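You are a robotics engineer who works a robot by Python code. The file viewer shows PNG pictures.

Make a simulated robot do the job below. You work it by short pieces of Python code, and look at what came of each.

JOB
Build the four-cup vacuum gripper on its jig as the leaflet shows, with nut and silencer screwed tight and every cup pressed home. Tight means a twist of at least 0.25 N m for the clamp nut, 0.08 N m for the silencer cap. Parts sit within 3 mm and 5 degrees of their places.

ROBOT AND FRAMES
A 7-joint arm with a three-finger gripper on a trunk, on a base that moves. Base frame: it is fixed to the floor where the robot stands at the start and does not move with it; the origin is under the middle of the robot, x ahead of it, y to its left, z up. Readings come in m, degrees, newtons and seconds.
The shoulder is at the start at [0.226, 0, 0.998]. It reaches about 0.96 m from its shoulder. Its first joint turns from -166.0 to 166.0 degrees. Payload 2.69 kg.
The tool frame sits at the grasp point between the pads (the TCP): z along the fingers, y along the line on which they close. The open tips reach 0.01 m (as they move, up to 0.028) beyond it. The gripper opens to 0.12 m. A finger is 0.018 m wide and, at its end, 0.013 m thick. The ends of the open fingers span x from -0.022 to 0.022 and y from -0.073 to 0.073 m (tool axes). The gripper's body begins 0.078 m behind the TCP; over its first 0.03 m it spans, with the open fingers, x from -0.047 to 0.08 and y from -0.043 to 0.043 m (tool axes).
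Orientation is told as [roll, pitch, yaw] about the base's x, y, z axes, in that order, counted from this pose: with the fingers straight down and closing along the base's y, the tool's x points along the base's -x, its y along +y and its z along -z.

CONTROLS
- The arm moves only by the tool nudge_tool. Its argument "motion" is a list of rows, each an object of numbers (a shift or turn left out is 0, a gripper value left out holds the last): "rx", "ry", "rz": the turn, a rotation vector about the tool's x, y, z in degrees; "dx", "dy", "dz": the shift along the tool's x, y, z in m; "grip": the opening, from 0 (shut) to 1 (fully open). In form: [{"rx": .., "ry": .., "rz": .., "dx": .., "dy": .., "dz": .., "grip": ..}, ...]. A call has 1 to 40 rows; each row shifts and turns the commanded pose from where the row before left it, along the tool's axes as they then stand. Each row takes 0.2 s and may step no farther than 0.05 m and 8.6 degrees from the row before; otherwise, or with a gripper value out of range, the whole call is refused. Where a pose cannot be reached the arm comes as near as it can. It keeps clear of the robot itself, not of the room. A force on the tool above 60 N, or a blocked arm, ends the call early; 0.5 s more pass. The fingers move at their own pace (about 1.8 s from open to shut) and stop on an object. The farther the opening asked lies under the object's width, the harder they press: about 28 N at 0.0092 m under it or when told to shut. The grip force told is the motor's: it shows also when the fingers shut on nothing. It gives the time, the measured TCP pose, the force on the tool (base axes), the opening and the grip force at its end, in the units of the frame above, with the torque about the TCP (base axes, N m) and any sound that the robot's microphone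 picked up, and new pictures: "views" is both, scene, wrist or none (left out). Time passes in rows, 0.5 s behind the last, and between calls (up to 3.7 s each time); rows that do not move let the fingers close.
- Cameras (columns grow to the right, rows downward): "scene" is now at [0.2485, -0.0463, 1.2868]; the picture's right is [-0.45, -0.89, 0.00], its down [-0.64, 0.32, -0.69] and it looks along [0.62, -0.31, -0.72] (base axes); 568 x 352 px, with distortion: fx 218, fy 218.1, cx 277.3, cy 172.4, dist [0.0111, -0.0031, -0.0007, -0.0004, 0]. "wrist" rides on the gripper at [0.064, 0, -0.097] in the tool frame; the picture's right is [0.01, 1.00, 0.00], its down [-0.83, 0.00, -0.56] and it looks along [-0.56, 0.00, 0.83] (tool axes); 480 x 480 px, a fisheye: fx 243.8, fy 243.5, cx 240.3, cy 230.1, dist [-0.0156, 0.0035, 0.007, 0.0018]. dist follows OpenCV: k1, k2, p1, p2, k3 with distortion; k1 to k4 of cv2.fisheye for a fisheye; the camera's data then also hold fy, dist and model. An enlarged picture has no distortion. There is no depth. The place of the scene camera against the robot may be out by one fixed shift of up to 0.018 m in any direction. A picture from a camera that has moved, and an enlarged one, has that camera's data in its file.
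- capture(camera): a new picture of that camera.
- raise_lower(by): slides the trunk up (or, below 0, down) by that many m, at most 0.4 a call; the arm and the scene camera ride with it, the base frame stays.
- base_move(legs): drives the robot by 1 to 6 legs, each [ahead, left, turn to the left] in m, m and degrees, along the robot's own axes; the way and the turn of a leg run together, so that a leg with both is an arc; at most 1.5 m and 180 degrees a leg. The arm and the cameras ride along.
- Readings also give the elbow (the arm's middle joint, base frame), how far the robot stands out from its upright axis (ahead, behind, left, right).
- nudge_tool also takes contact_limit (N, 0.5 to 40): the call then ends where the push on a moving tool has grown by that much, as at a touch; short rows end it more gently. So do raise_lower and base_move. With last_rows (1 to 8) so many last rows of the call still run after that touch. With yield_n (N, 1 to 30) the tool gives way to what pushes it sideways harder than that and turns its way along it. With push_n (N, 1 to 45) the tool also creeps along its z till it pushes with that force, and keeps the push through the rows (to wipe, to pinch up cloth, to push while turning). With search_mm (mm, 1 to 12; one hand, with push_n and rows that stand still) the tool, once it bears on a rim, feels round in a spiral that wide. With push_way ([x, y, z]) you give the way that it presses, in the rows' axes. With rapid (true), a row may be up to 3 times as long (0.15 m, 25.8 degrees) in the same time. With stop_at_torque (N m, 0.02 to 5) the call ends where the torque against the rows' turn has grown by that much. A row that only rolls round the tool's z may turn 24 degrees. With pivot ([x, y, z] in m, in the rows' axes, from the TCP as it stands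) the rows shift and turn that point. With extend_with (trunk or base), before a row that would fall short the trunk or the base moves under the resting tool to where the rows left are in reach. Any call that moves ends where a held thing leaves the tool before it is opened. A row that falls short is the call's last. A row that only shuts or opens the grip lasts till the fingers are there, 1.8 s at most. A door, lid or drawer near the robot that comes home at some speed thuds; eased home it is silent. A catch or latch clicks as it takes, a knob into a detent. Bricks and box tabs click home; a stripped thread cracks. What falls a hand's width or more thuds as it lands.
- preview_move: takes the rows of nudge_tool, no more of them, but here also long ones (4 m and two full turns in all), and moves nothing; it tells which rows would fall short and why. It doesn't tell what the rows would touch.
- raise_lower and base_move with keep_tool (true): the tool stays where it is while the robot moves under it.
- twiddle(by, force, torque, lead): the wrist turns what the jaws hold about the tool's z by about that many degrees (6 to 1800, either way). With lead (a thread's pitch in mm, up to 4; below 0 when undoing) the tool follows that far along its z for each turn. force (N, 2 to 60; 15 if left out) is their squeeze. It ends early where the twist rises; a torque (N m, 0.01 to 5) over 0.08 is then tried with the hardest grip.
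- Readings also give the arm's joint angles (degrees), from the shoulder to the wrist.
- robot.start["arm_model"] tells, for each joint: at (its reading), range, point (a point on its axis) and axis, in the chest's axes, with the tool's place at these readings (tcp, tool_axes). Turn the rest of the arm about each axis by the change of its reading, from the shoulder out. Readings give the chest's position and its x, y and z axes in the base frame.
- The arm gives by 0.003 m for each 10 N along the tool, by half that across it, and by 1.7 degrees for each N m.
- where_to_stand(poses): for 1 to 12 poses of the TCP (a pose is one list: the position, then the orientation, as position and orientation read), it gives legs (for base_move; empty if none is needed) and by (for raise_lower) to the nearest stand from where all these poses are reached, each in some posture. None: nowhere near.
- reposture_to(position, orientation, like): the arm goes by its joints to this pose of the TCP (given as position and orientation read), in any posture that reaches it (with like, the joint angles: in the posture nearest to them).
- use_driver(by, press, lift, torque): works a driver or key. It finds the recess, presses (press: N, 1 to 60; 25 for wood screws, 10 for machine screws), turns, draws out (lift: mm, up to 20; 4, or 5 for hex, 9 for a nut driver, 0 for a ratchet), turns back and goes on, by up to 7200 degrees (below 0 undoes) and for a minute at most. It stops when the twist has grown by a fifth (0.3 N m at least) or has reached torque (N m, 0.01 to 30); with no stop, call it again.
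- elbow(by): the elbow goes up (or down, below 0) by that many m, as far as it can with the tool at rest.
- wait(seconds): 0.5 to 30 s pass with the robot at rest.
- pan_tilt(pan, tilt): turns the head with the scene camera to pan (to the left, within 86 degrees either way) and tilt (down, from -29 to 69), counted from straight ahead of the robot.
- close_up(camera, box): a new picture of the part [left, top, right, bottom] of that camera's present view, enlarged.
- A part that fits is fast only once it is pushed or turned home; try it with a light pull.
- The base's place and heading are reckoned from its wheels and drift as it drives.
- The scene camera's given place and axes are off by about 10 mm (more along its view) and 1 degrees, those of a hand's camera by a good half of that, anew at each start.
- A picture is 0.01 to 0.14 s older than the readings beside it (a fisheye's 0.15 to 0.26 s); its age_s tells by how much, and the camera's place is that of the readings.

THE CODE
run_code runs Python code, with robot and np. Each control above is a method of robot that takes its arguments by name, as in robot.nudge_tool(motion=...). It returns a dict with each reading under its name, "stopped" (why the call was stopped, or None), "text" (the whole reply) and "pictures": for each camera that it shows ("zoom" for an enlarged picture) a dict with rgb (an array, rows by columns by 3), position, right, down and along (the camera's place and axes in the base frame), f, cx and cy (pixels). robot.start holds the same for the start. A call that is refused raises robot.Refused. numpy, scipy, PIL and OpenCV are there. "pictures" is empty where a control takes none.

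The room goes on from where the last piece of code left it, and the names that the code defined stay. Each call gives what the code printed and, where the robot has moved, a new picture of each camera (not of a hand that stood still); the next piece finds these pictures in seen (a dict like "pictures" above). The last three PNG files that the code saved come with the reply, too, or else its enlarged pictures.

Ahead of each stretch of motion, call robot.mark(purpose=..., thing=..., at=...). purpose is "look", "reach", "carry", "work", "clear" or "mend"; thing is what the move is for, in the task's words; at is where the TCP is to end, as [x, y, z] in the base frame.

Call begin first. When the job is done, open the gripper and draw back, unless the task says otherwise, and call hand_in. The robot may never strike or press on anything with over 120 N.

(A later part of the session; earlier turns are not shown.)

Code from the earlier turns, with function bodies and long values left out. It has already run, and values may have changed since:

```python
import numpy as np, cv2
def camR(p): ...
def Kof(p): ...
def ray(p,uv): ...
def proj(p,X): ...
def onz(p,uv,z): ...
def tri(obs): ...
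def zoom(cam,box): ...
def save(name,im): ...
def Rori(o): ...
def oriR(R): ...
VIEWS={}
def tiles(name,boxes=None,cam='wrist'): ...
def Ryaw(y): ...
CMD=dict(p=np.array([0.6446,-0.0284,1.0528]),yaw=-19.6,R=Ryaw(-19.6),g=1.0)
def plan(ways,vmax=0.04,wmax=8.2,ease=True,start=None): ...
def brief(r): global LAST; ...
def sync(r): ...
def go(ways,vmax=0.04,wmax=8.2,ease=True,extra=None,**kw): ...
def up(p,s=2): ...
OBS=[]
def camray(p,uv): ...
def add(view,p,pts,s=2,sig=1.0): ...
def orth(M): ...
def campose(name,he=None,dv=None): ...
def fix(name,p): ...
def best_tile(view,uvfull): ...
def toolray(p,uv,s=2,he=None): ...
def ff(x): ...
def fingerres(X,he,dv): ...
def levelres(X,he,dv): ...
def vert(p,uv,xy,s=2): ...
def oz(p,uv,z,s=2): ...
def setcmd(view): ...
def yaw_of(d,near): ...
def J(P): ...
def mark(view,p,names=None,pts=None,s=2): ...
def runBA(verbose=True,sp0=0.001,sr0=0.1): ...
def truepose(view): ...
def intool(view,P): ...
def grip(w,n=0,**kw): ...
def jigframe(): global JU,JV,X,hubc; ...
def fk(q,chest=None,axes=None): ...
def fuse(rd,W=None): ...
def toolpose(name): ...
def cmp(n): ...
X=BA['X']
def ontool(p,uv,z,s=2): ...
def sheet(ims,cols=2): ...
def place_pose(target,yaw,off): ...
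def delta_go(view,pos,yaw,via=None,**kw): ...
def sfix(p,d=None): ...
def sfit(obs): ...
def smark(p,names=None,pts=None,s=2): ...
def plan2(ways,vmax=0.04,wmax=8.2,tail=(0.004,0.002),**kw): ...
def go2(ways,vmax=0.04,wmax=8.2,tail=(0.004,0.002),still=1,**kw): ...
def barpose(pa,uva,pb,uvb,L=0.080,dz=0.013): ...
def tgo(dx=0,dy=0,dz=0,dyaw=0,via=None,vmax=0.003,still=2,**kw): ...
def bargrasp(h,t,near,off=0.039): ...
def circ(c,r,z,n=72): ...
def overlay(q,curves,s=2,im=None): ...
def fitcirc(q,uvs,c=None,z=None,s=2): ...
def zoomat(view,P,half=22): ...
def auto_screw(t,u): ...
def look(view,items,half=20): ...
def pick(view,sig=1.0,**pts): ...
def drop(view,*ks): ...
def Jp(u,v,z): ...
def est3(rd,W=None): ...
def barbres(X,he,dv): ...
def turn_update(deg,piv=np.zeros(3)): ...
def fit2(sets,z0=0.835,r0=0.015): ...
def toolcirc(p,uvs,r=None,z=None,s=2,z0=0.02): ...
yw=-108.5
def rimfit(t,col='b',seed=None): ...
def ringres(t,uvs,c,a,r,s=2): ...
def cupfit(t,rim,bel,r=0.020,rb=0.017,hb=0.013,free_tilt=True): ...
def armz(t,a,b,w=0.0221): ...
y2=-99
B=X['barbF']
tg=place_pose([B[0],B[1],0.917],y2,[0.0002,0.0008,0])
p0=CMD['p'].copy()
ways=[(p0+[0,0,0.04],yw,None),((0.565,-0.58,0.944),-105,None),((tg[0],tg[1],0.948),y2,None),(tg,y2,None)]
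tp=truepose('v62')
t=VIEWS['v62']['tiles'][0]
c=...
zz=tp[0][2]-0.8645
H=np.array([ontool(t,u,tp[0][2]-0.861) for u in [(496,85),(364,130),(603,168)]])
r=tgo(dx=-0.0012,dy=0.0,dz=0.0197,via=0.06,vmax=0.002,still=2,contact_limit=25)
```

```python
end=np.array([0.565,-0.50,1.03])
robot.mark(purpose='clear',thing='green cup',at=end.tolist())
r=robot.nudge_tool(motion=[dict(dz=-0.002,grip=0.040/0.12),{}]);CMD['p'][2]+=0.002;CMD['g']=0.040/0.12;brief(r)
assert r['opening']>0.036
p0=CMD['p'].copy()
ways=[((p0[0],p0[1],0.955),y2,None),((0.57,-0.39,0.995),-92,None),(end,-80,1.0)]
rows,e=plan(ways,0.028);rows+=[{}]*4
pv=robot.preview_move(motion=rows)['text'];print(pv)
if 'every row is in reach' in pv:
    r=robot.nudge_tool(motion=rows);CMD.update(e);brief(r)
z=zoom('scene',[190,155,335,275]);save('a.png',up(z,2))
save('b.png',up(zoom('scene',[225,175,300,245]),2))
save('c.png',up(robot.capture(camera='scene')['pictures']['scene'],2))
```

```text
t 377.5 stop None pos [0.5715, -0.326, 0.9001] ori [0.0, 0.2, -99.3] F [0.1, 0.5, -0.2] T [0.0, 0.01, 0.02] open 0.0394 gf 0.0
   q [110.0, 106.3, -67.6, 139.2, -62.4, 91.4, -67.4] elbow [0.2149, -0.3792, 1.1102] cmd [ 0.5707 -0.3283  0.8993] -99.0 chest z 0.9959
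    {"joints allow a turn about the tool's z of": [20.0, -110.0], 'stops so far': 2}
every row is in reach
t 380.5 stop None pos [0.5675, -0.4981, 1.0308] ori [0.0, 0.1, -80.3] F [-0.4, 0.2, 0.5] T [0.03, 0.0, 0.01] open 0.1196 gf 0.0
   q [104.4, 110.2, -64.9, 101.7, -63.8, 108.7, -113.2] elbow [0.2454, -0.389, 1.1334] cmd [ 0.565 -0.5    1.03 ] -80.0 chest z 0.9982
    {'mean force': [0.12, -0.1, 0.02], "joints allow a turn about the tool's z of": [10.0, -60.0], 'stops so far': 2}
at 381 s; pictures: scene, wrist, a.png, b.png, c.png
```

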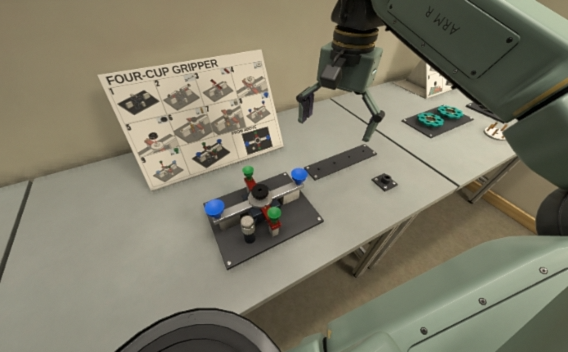

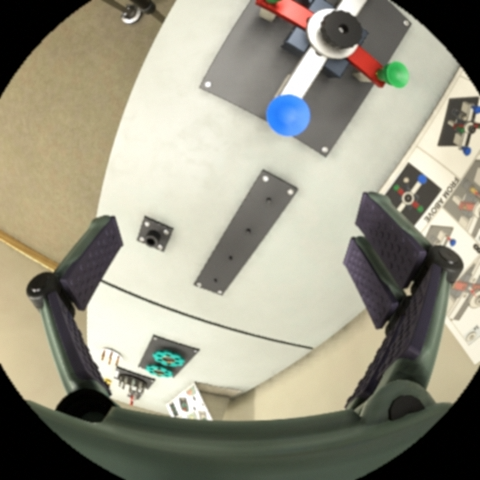

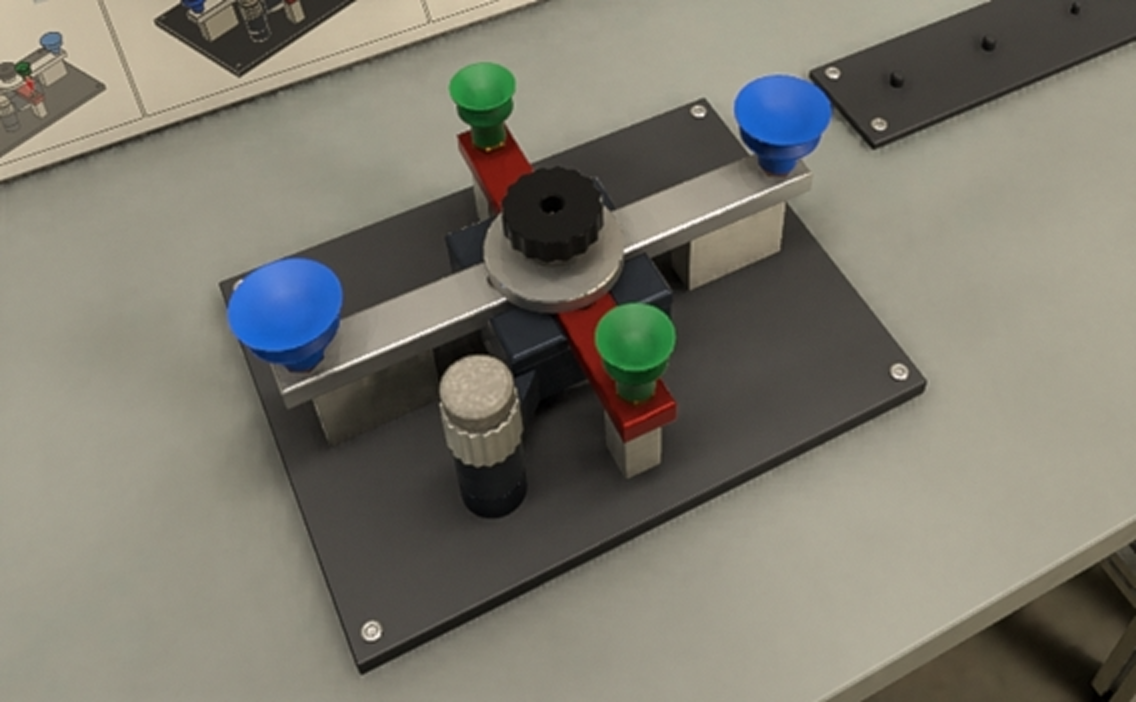

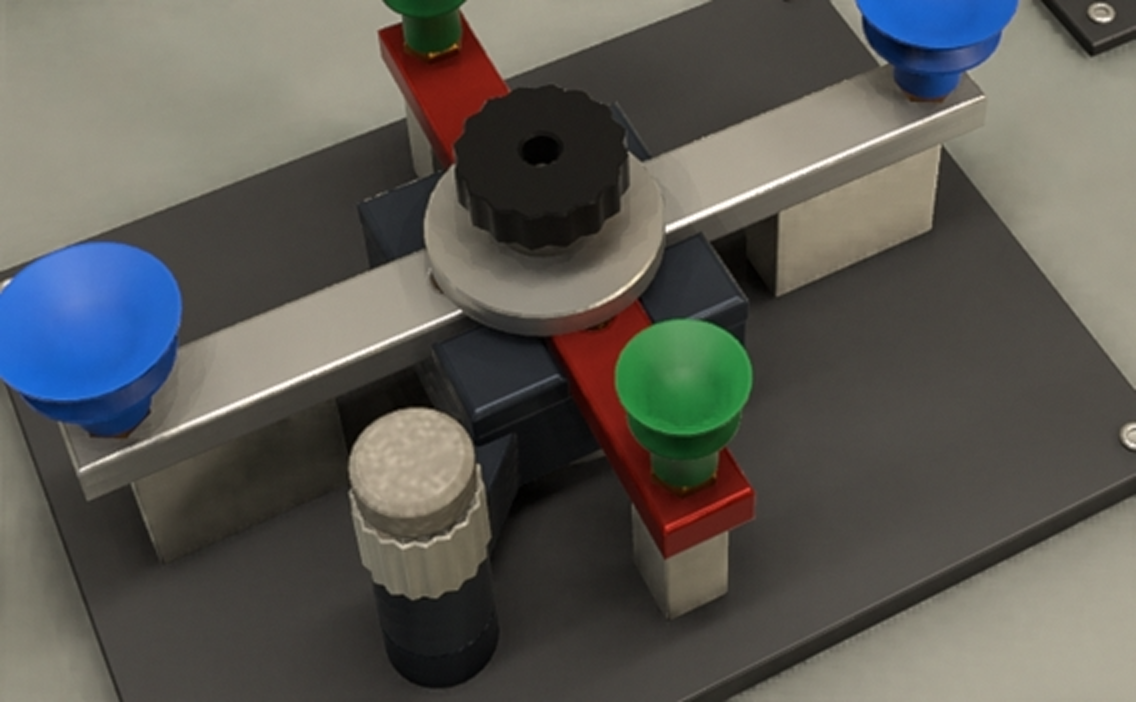

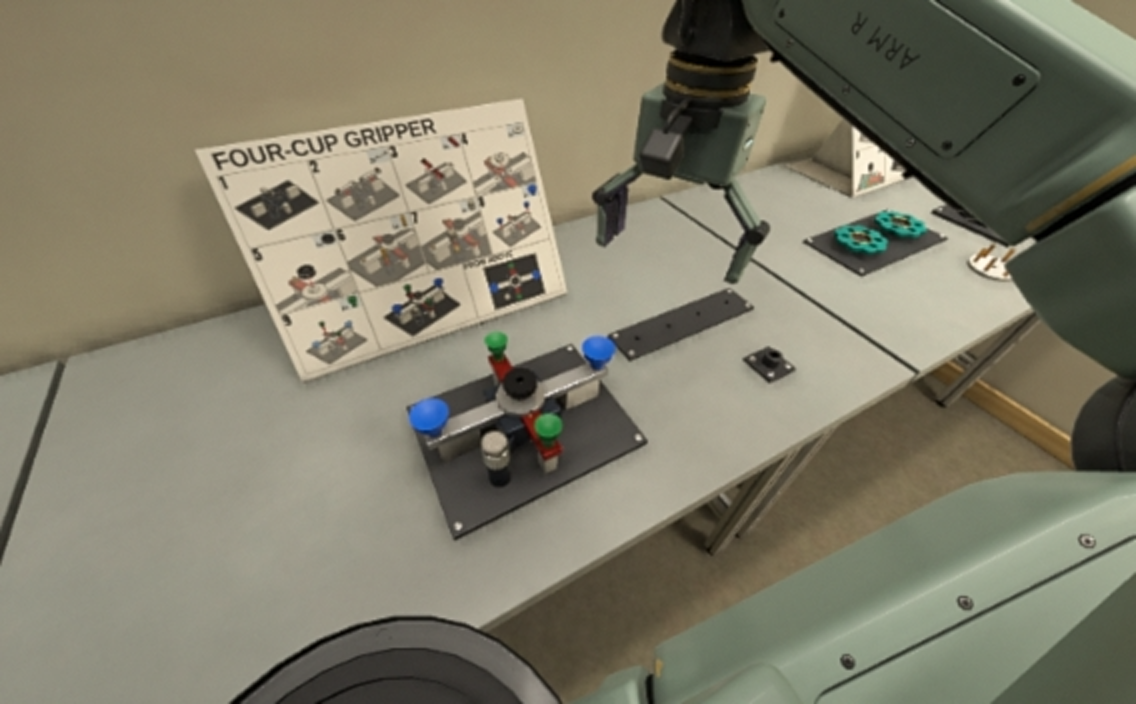

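```python
z=zoom('scene',[195,158,320,255]);q=sfix(z)
cur=[circ(X['barbL'],0.020,0.8956),circ(X['barbR'],0.020,0.8956),circ(X['barbF'],0.014,0.8956),circ(X['barbB'],0.014,0.8956),circ(X['stud'],0.021,0.893),circ(X['tube'],0.0108,0.885)]
save('a.png',overlay(q,cur,s=2))
save('b.png',up(zoom('scene',[165,90,290,175]),2))
tiles('v64',[[255,0,425,150]]);t=VIEWS['v64']['tiles'][0]
save('c.png',overlay(fix('v64',t),cur,s=2))
```

```text
at 381 s; pictures: a.png, b.png, c.png
```

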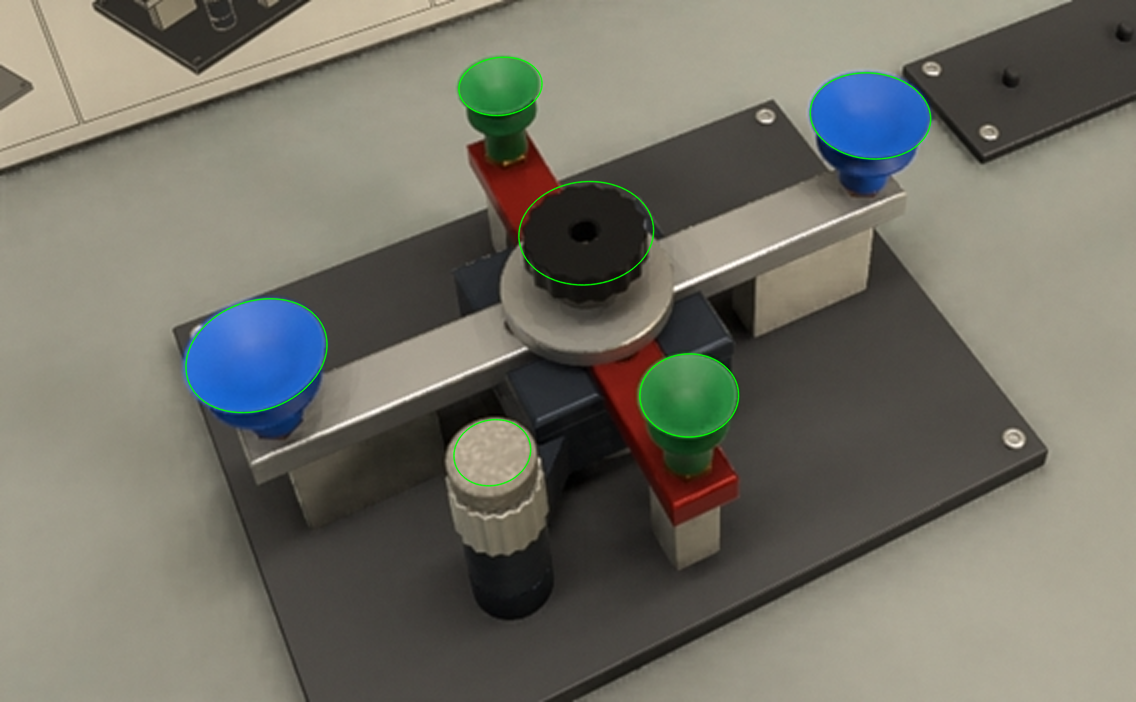

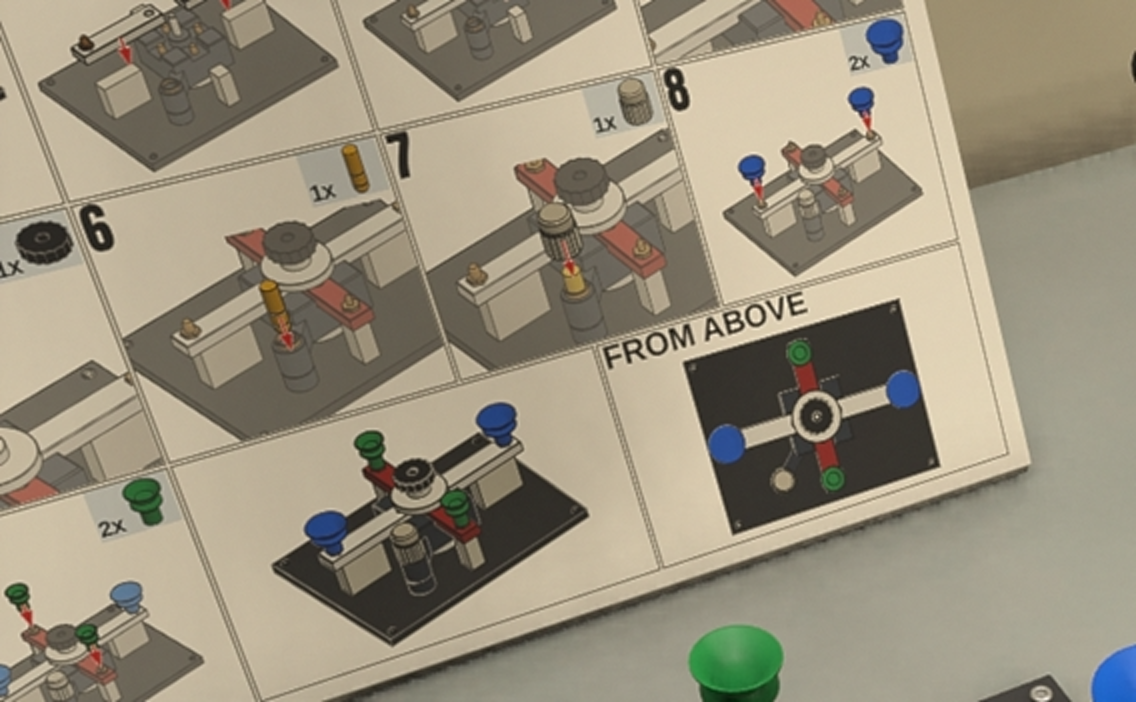

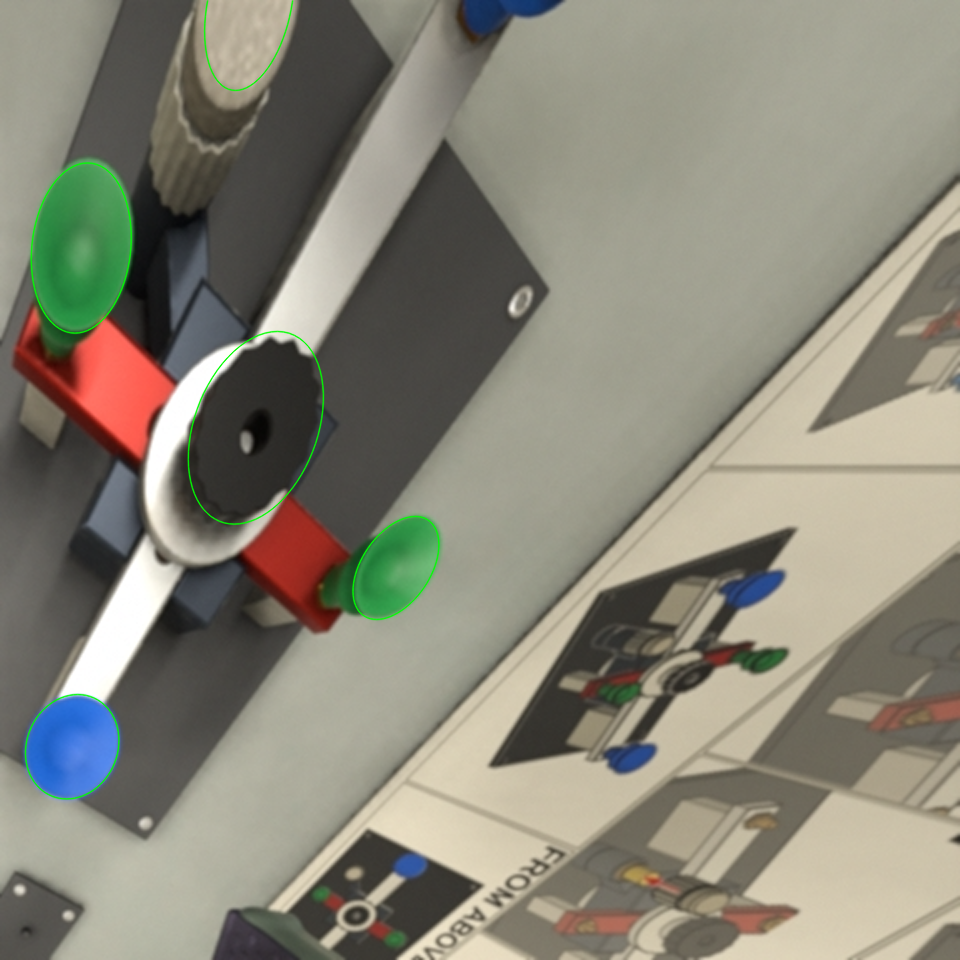

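Request:
hand_in()

```text
Handed in.
```

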